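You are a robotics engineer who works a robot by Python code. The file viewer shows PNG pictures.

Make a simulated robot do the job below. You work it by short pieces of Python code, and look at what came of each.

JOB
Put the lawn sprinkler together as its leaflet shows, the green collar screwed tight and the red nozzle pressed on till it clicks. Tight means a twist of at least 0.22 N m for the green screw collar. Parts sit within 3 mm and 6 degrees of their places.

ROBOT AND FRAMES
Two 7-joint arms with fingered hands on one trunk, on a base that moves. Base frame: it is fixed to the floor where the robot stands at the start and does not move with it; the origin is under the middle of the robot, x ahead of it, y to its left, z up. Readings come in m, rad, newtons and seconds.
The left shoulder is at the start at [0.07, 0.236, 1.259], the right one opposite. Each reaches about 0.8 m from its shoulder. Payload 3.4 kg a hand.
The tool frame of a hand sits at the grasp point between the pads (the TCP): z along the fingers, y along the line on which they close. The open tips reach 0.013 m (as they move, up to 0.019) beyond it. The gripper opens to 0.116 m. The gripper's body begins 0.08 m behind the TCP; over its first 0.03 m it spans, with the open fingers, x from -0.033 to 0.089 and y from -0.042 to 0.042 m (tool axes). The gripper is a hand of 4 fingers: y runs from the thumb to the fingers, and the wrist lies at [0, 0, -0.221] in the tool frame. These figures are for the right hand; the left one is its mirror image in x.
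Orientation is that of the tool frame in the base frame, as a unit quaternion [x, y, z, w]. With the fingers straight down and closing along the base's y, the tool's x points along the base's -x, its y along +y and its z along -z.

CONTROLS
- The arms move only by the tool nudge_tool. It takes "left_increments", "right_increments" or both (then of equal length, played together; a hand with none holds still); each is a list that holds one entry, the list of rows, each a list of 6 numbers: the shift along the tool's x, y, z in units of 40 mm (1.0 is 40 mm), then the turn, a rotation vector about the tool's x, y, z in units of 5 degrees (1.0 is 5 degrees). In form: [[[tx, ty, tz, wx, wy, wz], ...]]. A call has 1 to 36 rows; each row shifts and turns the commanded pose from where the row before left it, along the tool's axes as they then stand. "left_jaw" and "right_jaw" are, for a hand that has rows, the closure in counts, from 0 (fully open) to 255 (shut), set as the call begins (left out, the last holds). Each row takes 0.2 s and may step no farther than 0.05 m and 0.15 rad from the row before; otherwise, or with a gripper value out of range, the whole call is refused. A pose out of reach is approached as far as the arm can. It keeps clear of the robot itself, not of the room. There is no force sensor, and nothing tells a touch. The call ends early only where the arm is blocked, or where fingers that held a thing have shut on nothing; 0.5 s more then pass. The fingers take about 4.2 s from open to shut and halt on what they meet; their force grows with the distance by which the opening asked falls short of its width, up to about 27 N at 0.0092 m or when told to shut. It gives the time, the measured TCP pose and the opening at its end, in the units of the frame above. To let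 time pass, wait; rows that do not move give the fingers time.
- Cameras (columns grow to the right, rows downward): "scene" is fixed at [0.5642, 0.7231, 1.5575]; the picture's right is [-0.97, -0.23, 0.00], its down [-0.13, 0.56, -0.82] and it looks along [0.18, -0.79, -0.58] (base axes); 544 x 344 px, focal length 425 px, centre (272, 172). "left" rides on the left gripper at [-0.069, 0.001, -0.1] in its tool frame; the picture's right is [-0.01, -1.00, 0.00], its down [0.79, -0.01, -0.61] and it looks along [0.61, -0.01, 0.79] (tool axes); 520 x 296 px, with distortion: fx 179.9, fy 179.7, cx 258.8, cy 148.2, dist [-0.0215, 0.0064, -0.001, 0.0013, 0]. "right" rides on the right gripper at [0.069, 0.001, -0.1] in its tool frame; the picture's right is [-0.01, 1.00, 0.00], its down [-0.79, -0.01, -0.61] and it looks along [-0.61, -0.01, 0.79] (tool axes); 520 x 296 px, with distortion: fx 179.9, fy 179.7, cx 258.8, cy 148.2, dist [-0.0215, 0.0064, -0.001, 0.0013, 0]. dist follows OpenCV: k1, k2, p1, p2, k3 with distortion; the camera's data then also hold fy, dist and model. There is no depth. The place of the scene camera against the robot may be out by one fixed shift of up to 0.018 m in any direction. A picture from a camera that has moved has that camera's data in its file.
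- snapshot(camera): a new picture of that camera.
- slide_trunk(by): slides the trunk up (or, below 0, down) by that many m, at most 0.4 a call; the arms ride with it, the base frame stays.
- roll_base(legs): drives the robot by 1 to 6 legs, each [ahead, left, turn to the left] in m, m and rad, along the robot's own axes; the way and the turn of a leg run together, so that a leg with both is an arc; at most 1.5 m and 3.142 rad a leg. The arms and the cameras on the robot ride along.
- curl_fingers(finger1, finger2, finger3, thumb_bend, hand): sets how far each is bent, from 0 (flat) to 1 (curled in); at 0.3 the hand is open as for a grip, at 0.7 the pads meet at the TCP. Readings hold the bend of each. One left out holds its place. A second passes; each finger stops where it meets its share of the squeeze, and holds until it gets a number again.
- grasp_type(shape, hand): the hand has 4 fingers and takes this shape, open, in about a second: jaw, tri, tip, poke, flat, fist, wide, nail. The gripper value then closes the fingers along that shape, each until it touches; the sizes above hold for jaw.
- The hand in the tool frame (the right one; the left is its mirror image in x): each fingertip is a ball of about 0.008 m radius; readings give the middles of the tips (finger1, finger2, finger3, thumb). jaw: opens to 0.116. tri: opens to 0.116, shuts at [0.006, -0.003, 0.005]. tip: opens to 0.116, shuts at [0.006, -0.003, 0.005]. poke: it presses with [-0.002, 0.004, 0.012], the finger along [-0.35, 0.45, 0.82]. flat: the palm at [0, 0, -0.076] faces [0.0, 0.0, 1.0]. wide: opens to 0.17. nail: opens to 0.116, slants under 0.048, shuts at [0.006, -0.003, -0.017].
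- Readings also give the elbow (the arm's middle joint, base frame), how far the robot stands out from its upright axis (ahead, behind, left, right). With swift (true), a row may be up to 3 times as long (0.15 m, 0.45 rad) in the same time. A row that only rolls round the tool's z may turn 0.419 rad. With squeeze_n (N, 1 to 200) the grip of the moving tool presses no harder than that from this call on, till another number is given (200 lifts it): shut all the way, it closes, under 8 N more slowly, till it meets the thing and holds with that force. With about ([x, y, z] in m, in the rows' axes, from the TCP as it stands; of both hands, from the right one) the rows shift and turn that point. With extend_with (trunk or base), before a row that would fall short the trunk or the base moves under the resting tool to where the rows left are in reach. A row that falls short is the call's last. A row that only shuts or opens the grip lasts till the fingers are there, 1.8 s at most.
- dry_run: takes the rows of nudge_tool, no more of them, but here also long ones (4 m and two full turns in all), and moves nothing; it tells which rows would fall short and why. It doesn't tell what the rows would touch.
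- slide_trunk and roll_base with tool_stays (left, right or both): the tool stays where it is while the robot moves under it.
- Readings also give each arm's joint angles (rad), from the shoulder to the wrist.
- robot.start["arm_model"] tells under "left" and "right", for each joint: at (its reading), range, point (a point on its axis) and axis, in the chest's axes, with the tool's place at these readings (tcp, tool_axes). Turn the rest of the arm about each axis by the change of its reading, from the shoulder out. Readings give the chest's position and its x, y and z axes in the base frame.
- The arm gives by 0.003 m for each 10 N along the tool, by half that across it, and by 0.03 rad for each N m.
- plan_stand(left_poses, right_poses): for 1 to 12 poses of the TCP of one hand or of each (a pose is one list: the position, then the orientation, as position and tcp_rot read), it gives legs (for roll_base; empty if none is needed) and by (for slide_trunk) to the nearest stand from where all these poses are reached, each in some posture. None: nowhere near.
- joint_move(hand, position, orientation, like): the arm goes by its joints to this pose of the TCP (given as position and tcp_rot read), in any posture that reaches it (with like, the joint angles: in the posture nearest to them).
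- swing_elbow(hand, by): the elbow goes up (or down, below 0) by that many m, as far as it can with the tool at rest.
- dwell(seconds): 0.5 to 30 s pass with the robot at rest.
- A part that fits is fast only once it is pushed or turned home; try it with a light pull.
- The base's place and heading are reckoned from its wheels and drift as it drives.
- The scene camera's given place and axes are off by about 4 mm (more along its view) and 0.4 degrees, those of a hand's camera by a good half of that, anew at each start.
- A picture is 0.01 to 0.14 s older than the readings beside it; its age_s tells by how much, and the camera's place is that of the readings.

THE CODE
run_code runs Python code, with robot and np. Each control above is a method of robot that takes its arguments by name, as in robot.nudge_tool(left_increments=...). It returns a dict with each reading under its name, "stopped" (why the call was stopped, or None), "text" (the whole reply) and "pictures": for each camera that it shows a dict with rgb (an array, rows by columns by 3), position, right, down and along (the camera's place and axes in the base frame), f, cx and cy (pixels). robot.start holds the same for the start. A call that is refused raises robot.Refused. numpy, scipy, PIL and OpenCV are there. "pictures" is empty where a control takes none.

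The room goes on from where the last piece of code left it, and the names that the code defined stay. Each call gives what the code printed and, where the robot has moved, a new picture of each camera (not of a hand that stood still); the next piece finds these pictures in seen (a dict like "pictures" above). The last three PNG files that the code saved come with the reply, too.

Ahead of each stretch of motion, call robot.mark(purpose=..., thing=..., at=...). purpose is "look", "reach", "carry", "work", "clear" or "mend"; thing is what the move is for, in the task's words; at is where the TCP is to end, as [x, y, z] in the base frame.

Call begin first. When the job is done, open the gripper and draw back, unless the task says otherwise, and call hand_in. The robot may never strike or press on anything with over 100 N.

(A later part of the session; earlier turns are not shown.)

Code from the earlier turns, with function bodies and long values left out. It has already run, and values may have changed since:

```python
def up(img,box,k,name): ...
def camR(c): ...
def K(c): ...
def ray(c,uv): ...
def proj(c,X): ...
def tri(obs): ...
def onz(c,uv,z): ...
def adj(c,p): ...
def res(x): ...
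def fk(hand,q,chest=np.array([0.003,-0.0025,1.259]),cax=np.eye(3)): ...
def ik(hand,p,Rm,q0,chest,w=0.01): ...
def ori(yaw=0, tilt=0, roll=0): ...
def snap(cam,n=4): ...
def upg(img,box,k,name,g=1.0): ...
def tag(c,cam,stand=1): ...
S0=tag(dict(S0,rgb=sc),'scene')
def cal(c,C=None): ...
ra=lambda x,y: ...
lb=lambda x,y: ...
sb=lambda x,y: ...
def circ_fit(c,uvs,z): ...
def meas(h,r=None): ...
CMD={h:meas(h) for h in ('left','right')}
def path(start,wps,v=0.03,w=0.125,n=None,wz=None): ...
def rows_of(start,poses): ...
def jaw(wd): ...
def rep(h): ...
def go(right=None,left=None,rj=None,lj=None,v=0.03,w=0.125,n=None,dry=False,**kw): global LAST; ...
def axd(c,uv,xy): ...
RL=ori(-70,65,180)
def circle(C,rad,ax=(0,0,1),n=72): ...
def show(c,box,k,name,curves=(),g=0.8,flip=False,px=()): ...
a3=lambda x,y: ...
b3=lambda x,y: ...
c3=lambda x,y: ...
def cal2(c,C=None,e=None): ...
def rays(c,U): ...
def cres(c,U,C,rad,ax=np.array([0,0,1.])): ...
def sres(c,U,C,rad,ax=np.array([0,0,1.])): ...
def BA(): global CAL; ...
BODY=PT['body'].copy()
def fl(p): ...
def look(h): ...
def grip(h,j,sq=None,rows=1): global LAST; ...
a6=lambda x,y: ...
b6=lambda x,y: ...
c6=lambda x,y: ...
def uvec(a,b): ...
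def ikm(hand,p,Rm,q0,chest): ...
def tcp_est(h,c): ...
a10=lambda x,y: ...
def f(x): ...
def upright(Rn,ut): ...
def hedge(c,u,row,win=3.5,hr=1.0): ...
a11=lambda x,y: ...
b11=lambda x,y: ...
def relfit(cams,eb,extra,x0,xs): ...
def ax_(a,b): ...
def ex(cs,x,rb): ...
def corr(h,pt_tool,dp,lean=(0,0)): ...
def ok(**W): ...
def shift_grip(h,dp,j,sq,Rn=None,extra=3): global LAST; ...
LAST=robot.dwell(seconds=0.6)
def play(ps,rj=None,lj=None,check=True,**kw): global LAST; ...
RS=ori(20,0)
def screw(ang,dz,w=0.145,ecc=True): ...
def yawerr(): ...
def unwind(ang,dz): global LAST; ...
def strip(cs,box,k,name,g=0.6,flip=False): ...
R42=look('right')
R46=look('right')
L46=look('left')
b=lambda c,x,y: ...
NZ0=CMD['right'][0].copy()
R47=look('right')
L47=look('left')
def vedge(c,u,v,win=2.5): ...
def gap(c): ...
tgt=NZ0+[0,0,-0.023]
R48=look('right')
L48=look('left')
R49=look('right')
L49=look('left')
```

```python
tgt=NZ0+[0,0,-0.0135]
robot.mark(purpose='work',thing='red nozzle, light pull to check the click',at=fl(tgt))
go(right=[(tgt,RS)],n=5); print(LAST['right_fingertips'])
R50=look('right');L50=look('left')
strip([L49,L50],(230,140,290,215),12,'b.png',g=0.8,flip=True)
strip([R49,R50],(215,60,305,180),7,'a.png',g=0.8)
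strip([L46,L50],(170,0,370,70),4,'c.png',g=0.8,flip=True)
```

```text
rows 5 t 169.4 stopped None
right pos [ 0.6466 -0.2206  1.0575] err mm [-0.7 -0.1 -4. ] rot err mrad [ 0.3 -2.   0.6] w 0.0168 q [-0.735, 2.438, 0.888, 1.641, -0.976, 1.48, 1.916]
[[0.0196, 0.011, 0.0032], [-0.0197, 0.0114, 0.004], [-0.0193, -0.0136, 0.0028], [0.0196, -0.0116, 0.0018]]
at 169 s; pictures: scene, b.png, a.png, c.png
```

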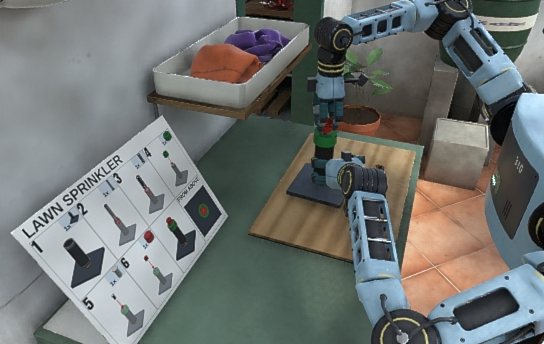

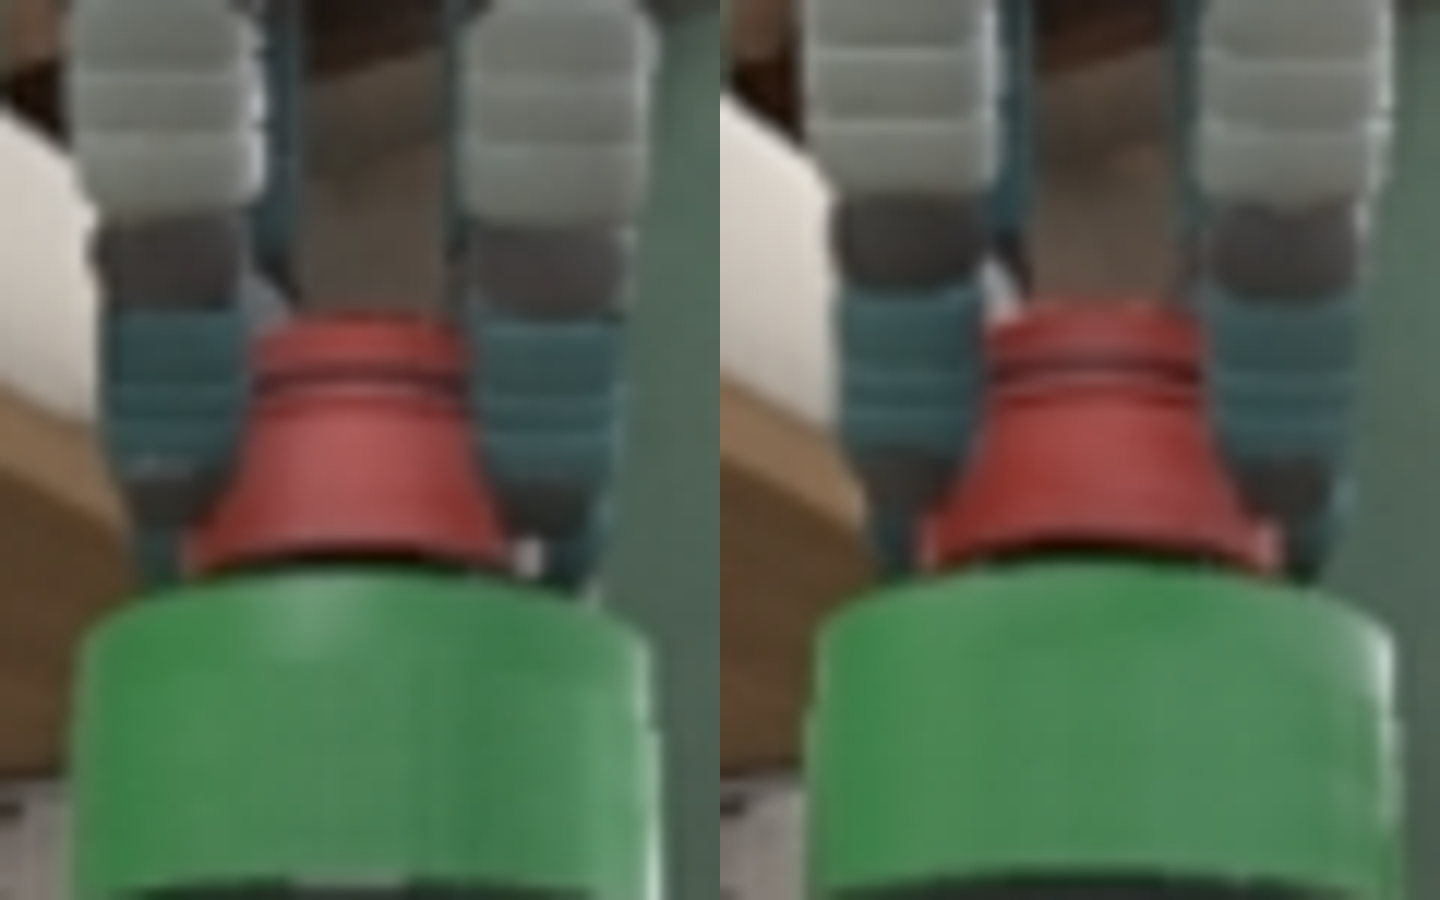

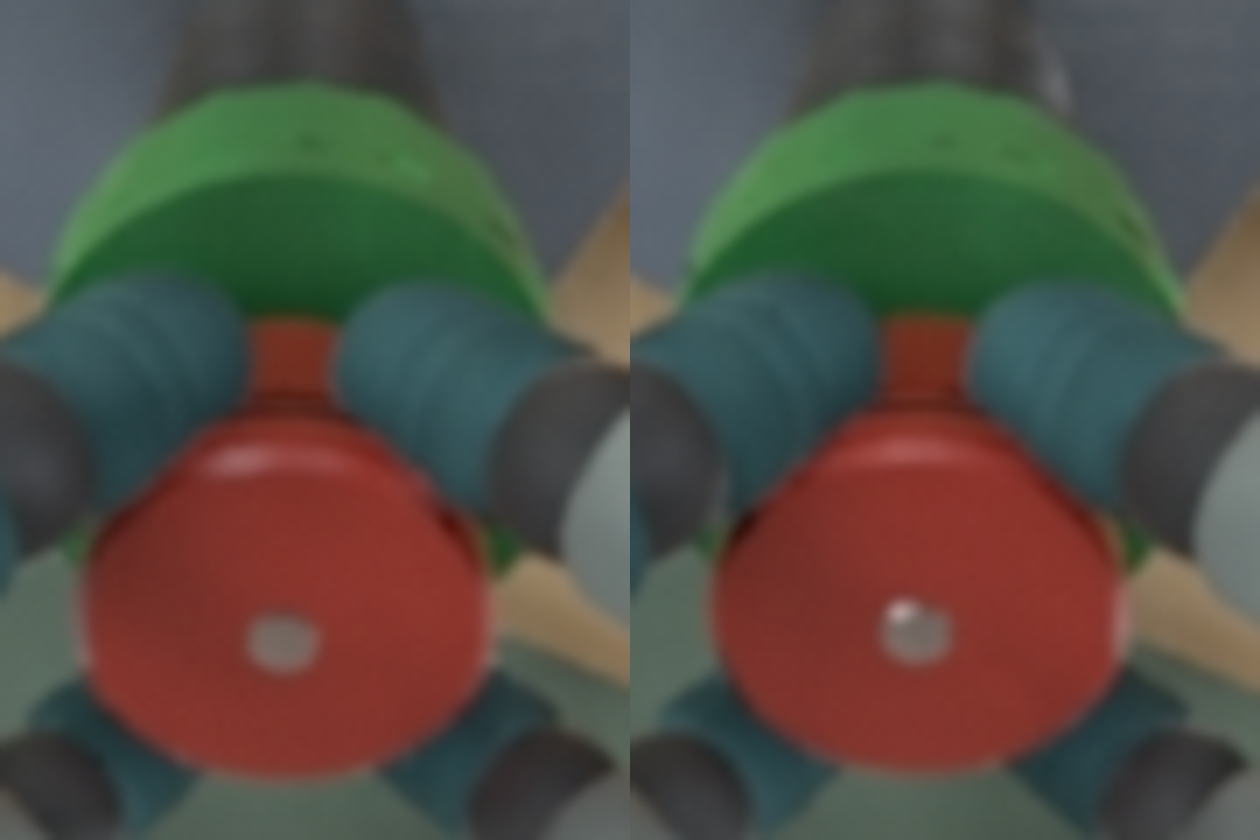

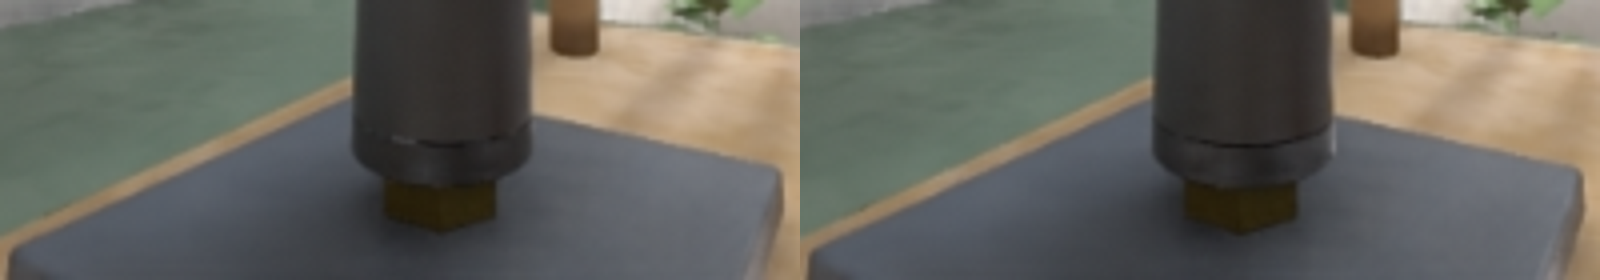

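```python
pn=NZ0+[0,0,-0.016]; tgt=np.array([0.54,-0.33,1.15])
pr=[(pn,RS)]*3+path((pn,RS),[(pn+[0,0,0.045],RS),(tgt,RS)],v=0.022)
pl_=[CMD['left']]*3+path(CMD['left'],[(CMD['left'][0]+[-0.07,0.075,0.03],RL)],n=len(pr)-3)
robot.mark(purpose='clear',thing='assembled lawn sprinkler',at=fl(tgt))
play({'right':pr,'left':pl_},rj=0,lj=0)
L51=look('left');S51=tag(snap('scene'),'scene');R51=look('right')
u=proj(cal(L51),BODY)[0].astype(int); show(L51,(u[0]-55,u[1]-105,u[0]+55,u[1]+40),8,'b.png',flip=True)
strip([S0,S51],(275,100,400,215),6,'a.png',g=0.9)
show(dict(R42),(270,120,350,245),8,'c.png',flip=True)
```

```text
rows 15 t 173.2 stopped None
right pos [ 0.5392 -0.3277  1.1492] err mm [-0.8  2.3 -0.8] rot err mrad [-1.6 -2.3  0.6] w 0.1151 q [-0.323, 2.005, 0.857, 1.848, -1.012, 1.89, 1.845]
left pos [ 0.5422 -0.0533  1.0248] err mm [0.4 0.6 0.4] rot err mrad [ 2.2 -1.9  4.6] w 0.1151 q [0.988, 0.827, -1.094, 2.412, -2.129, 0.771, 1.899]
at 173 s; pictures: scene, right, left, b.png, a.png, c.png
```

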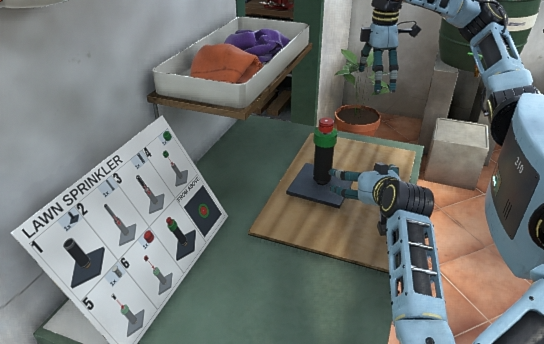

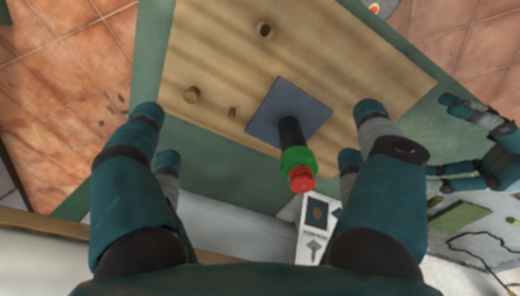

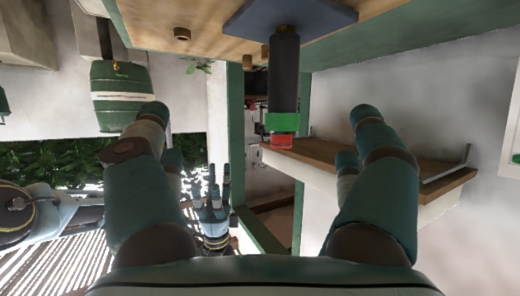

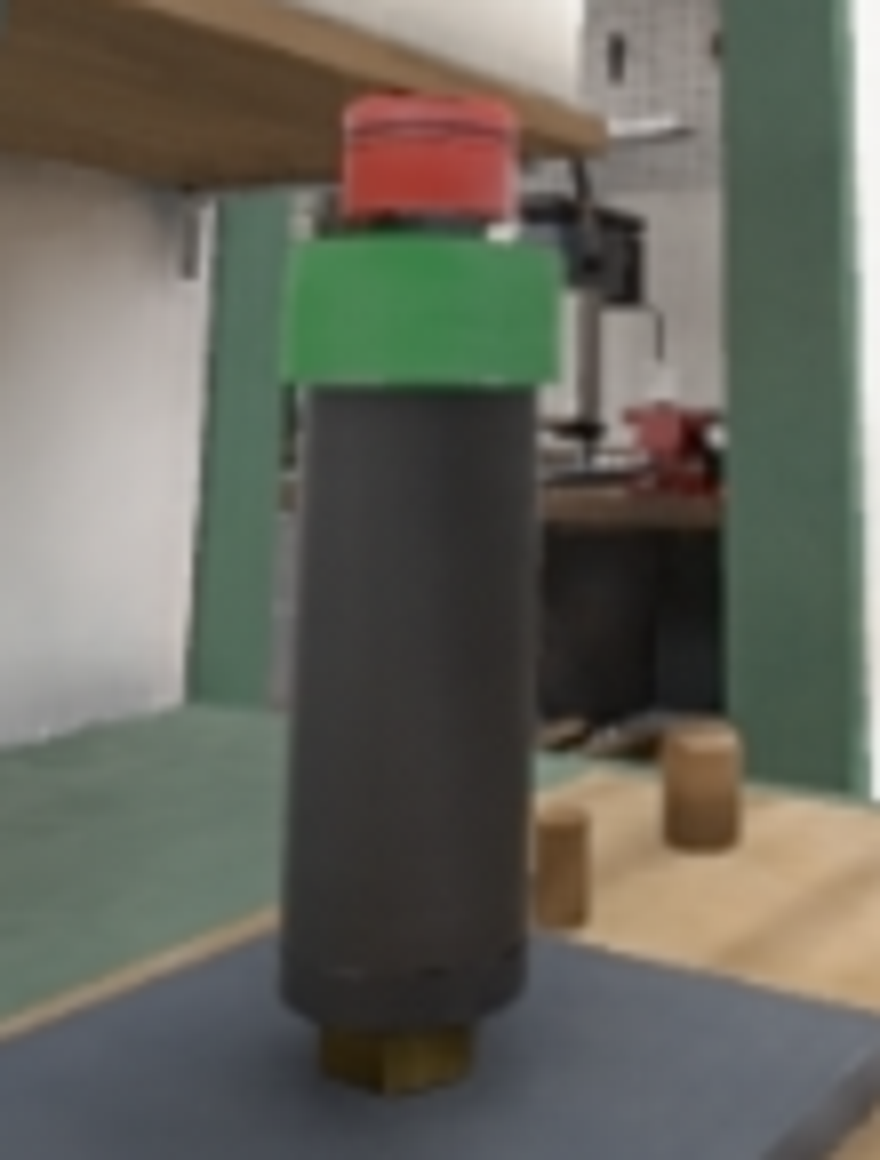

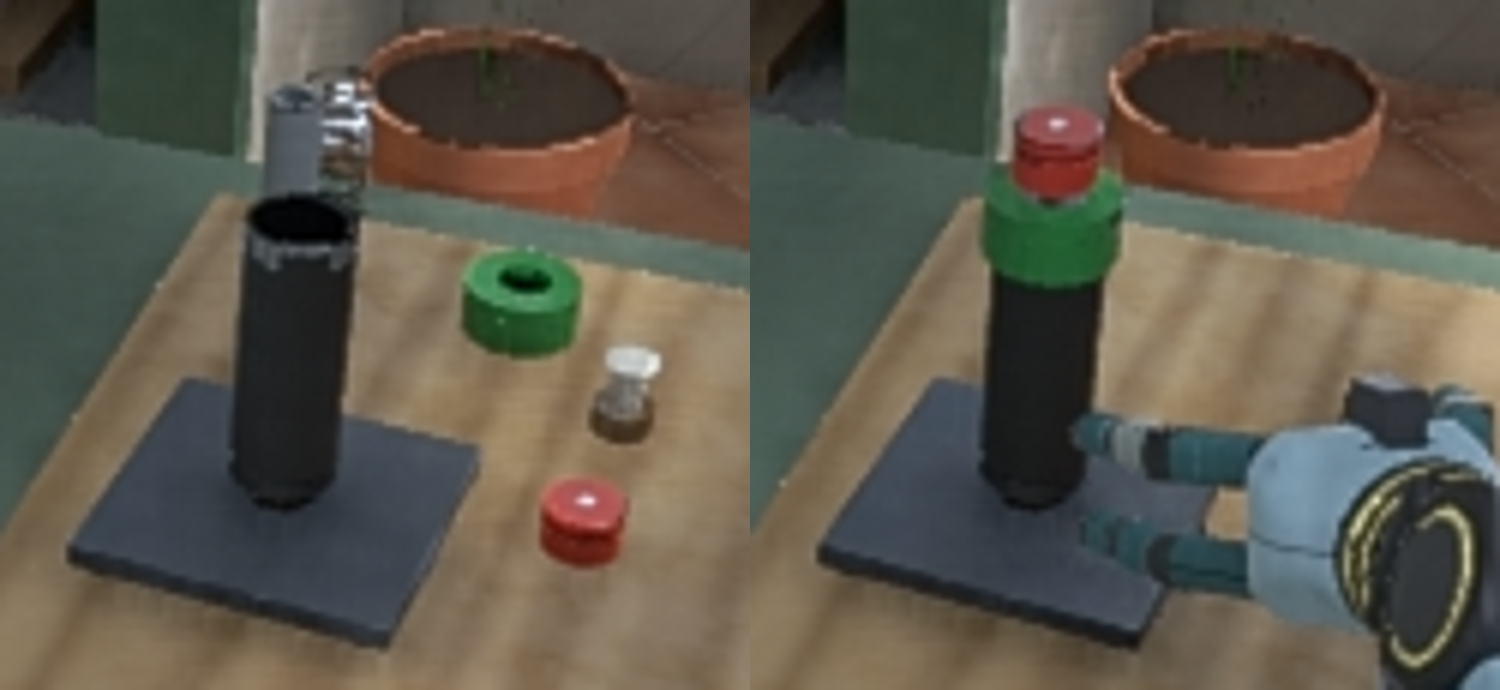

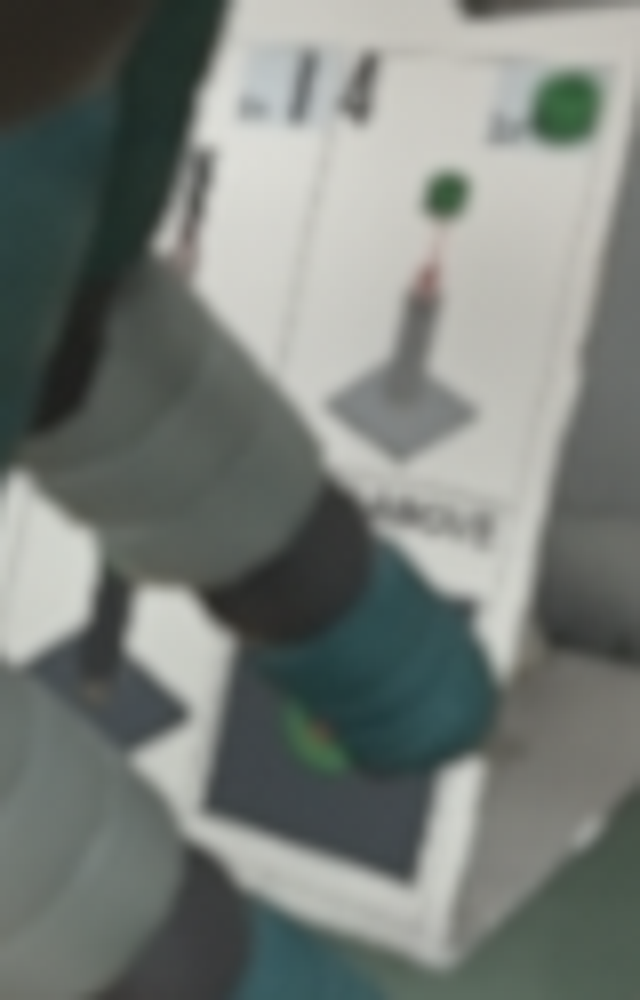

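Request:
hand_in()

```text
Handed in.
```

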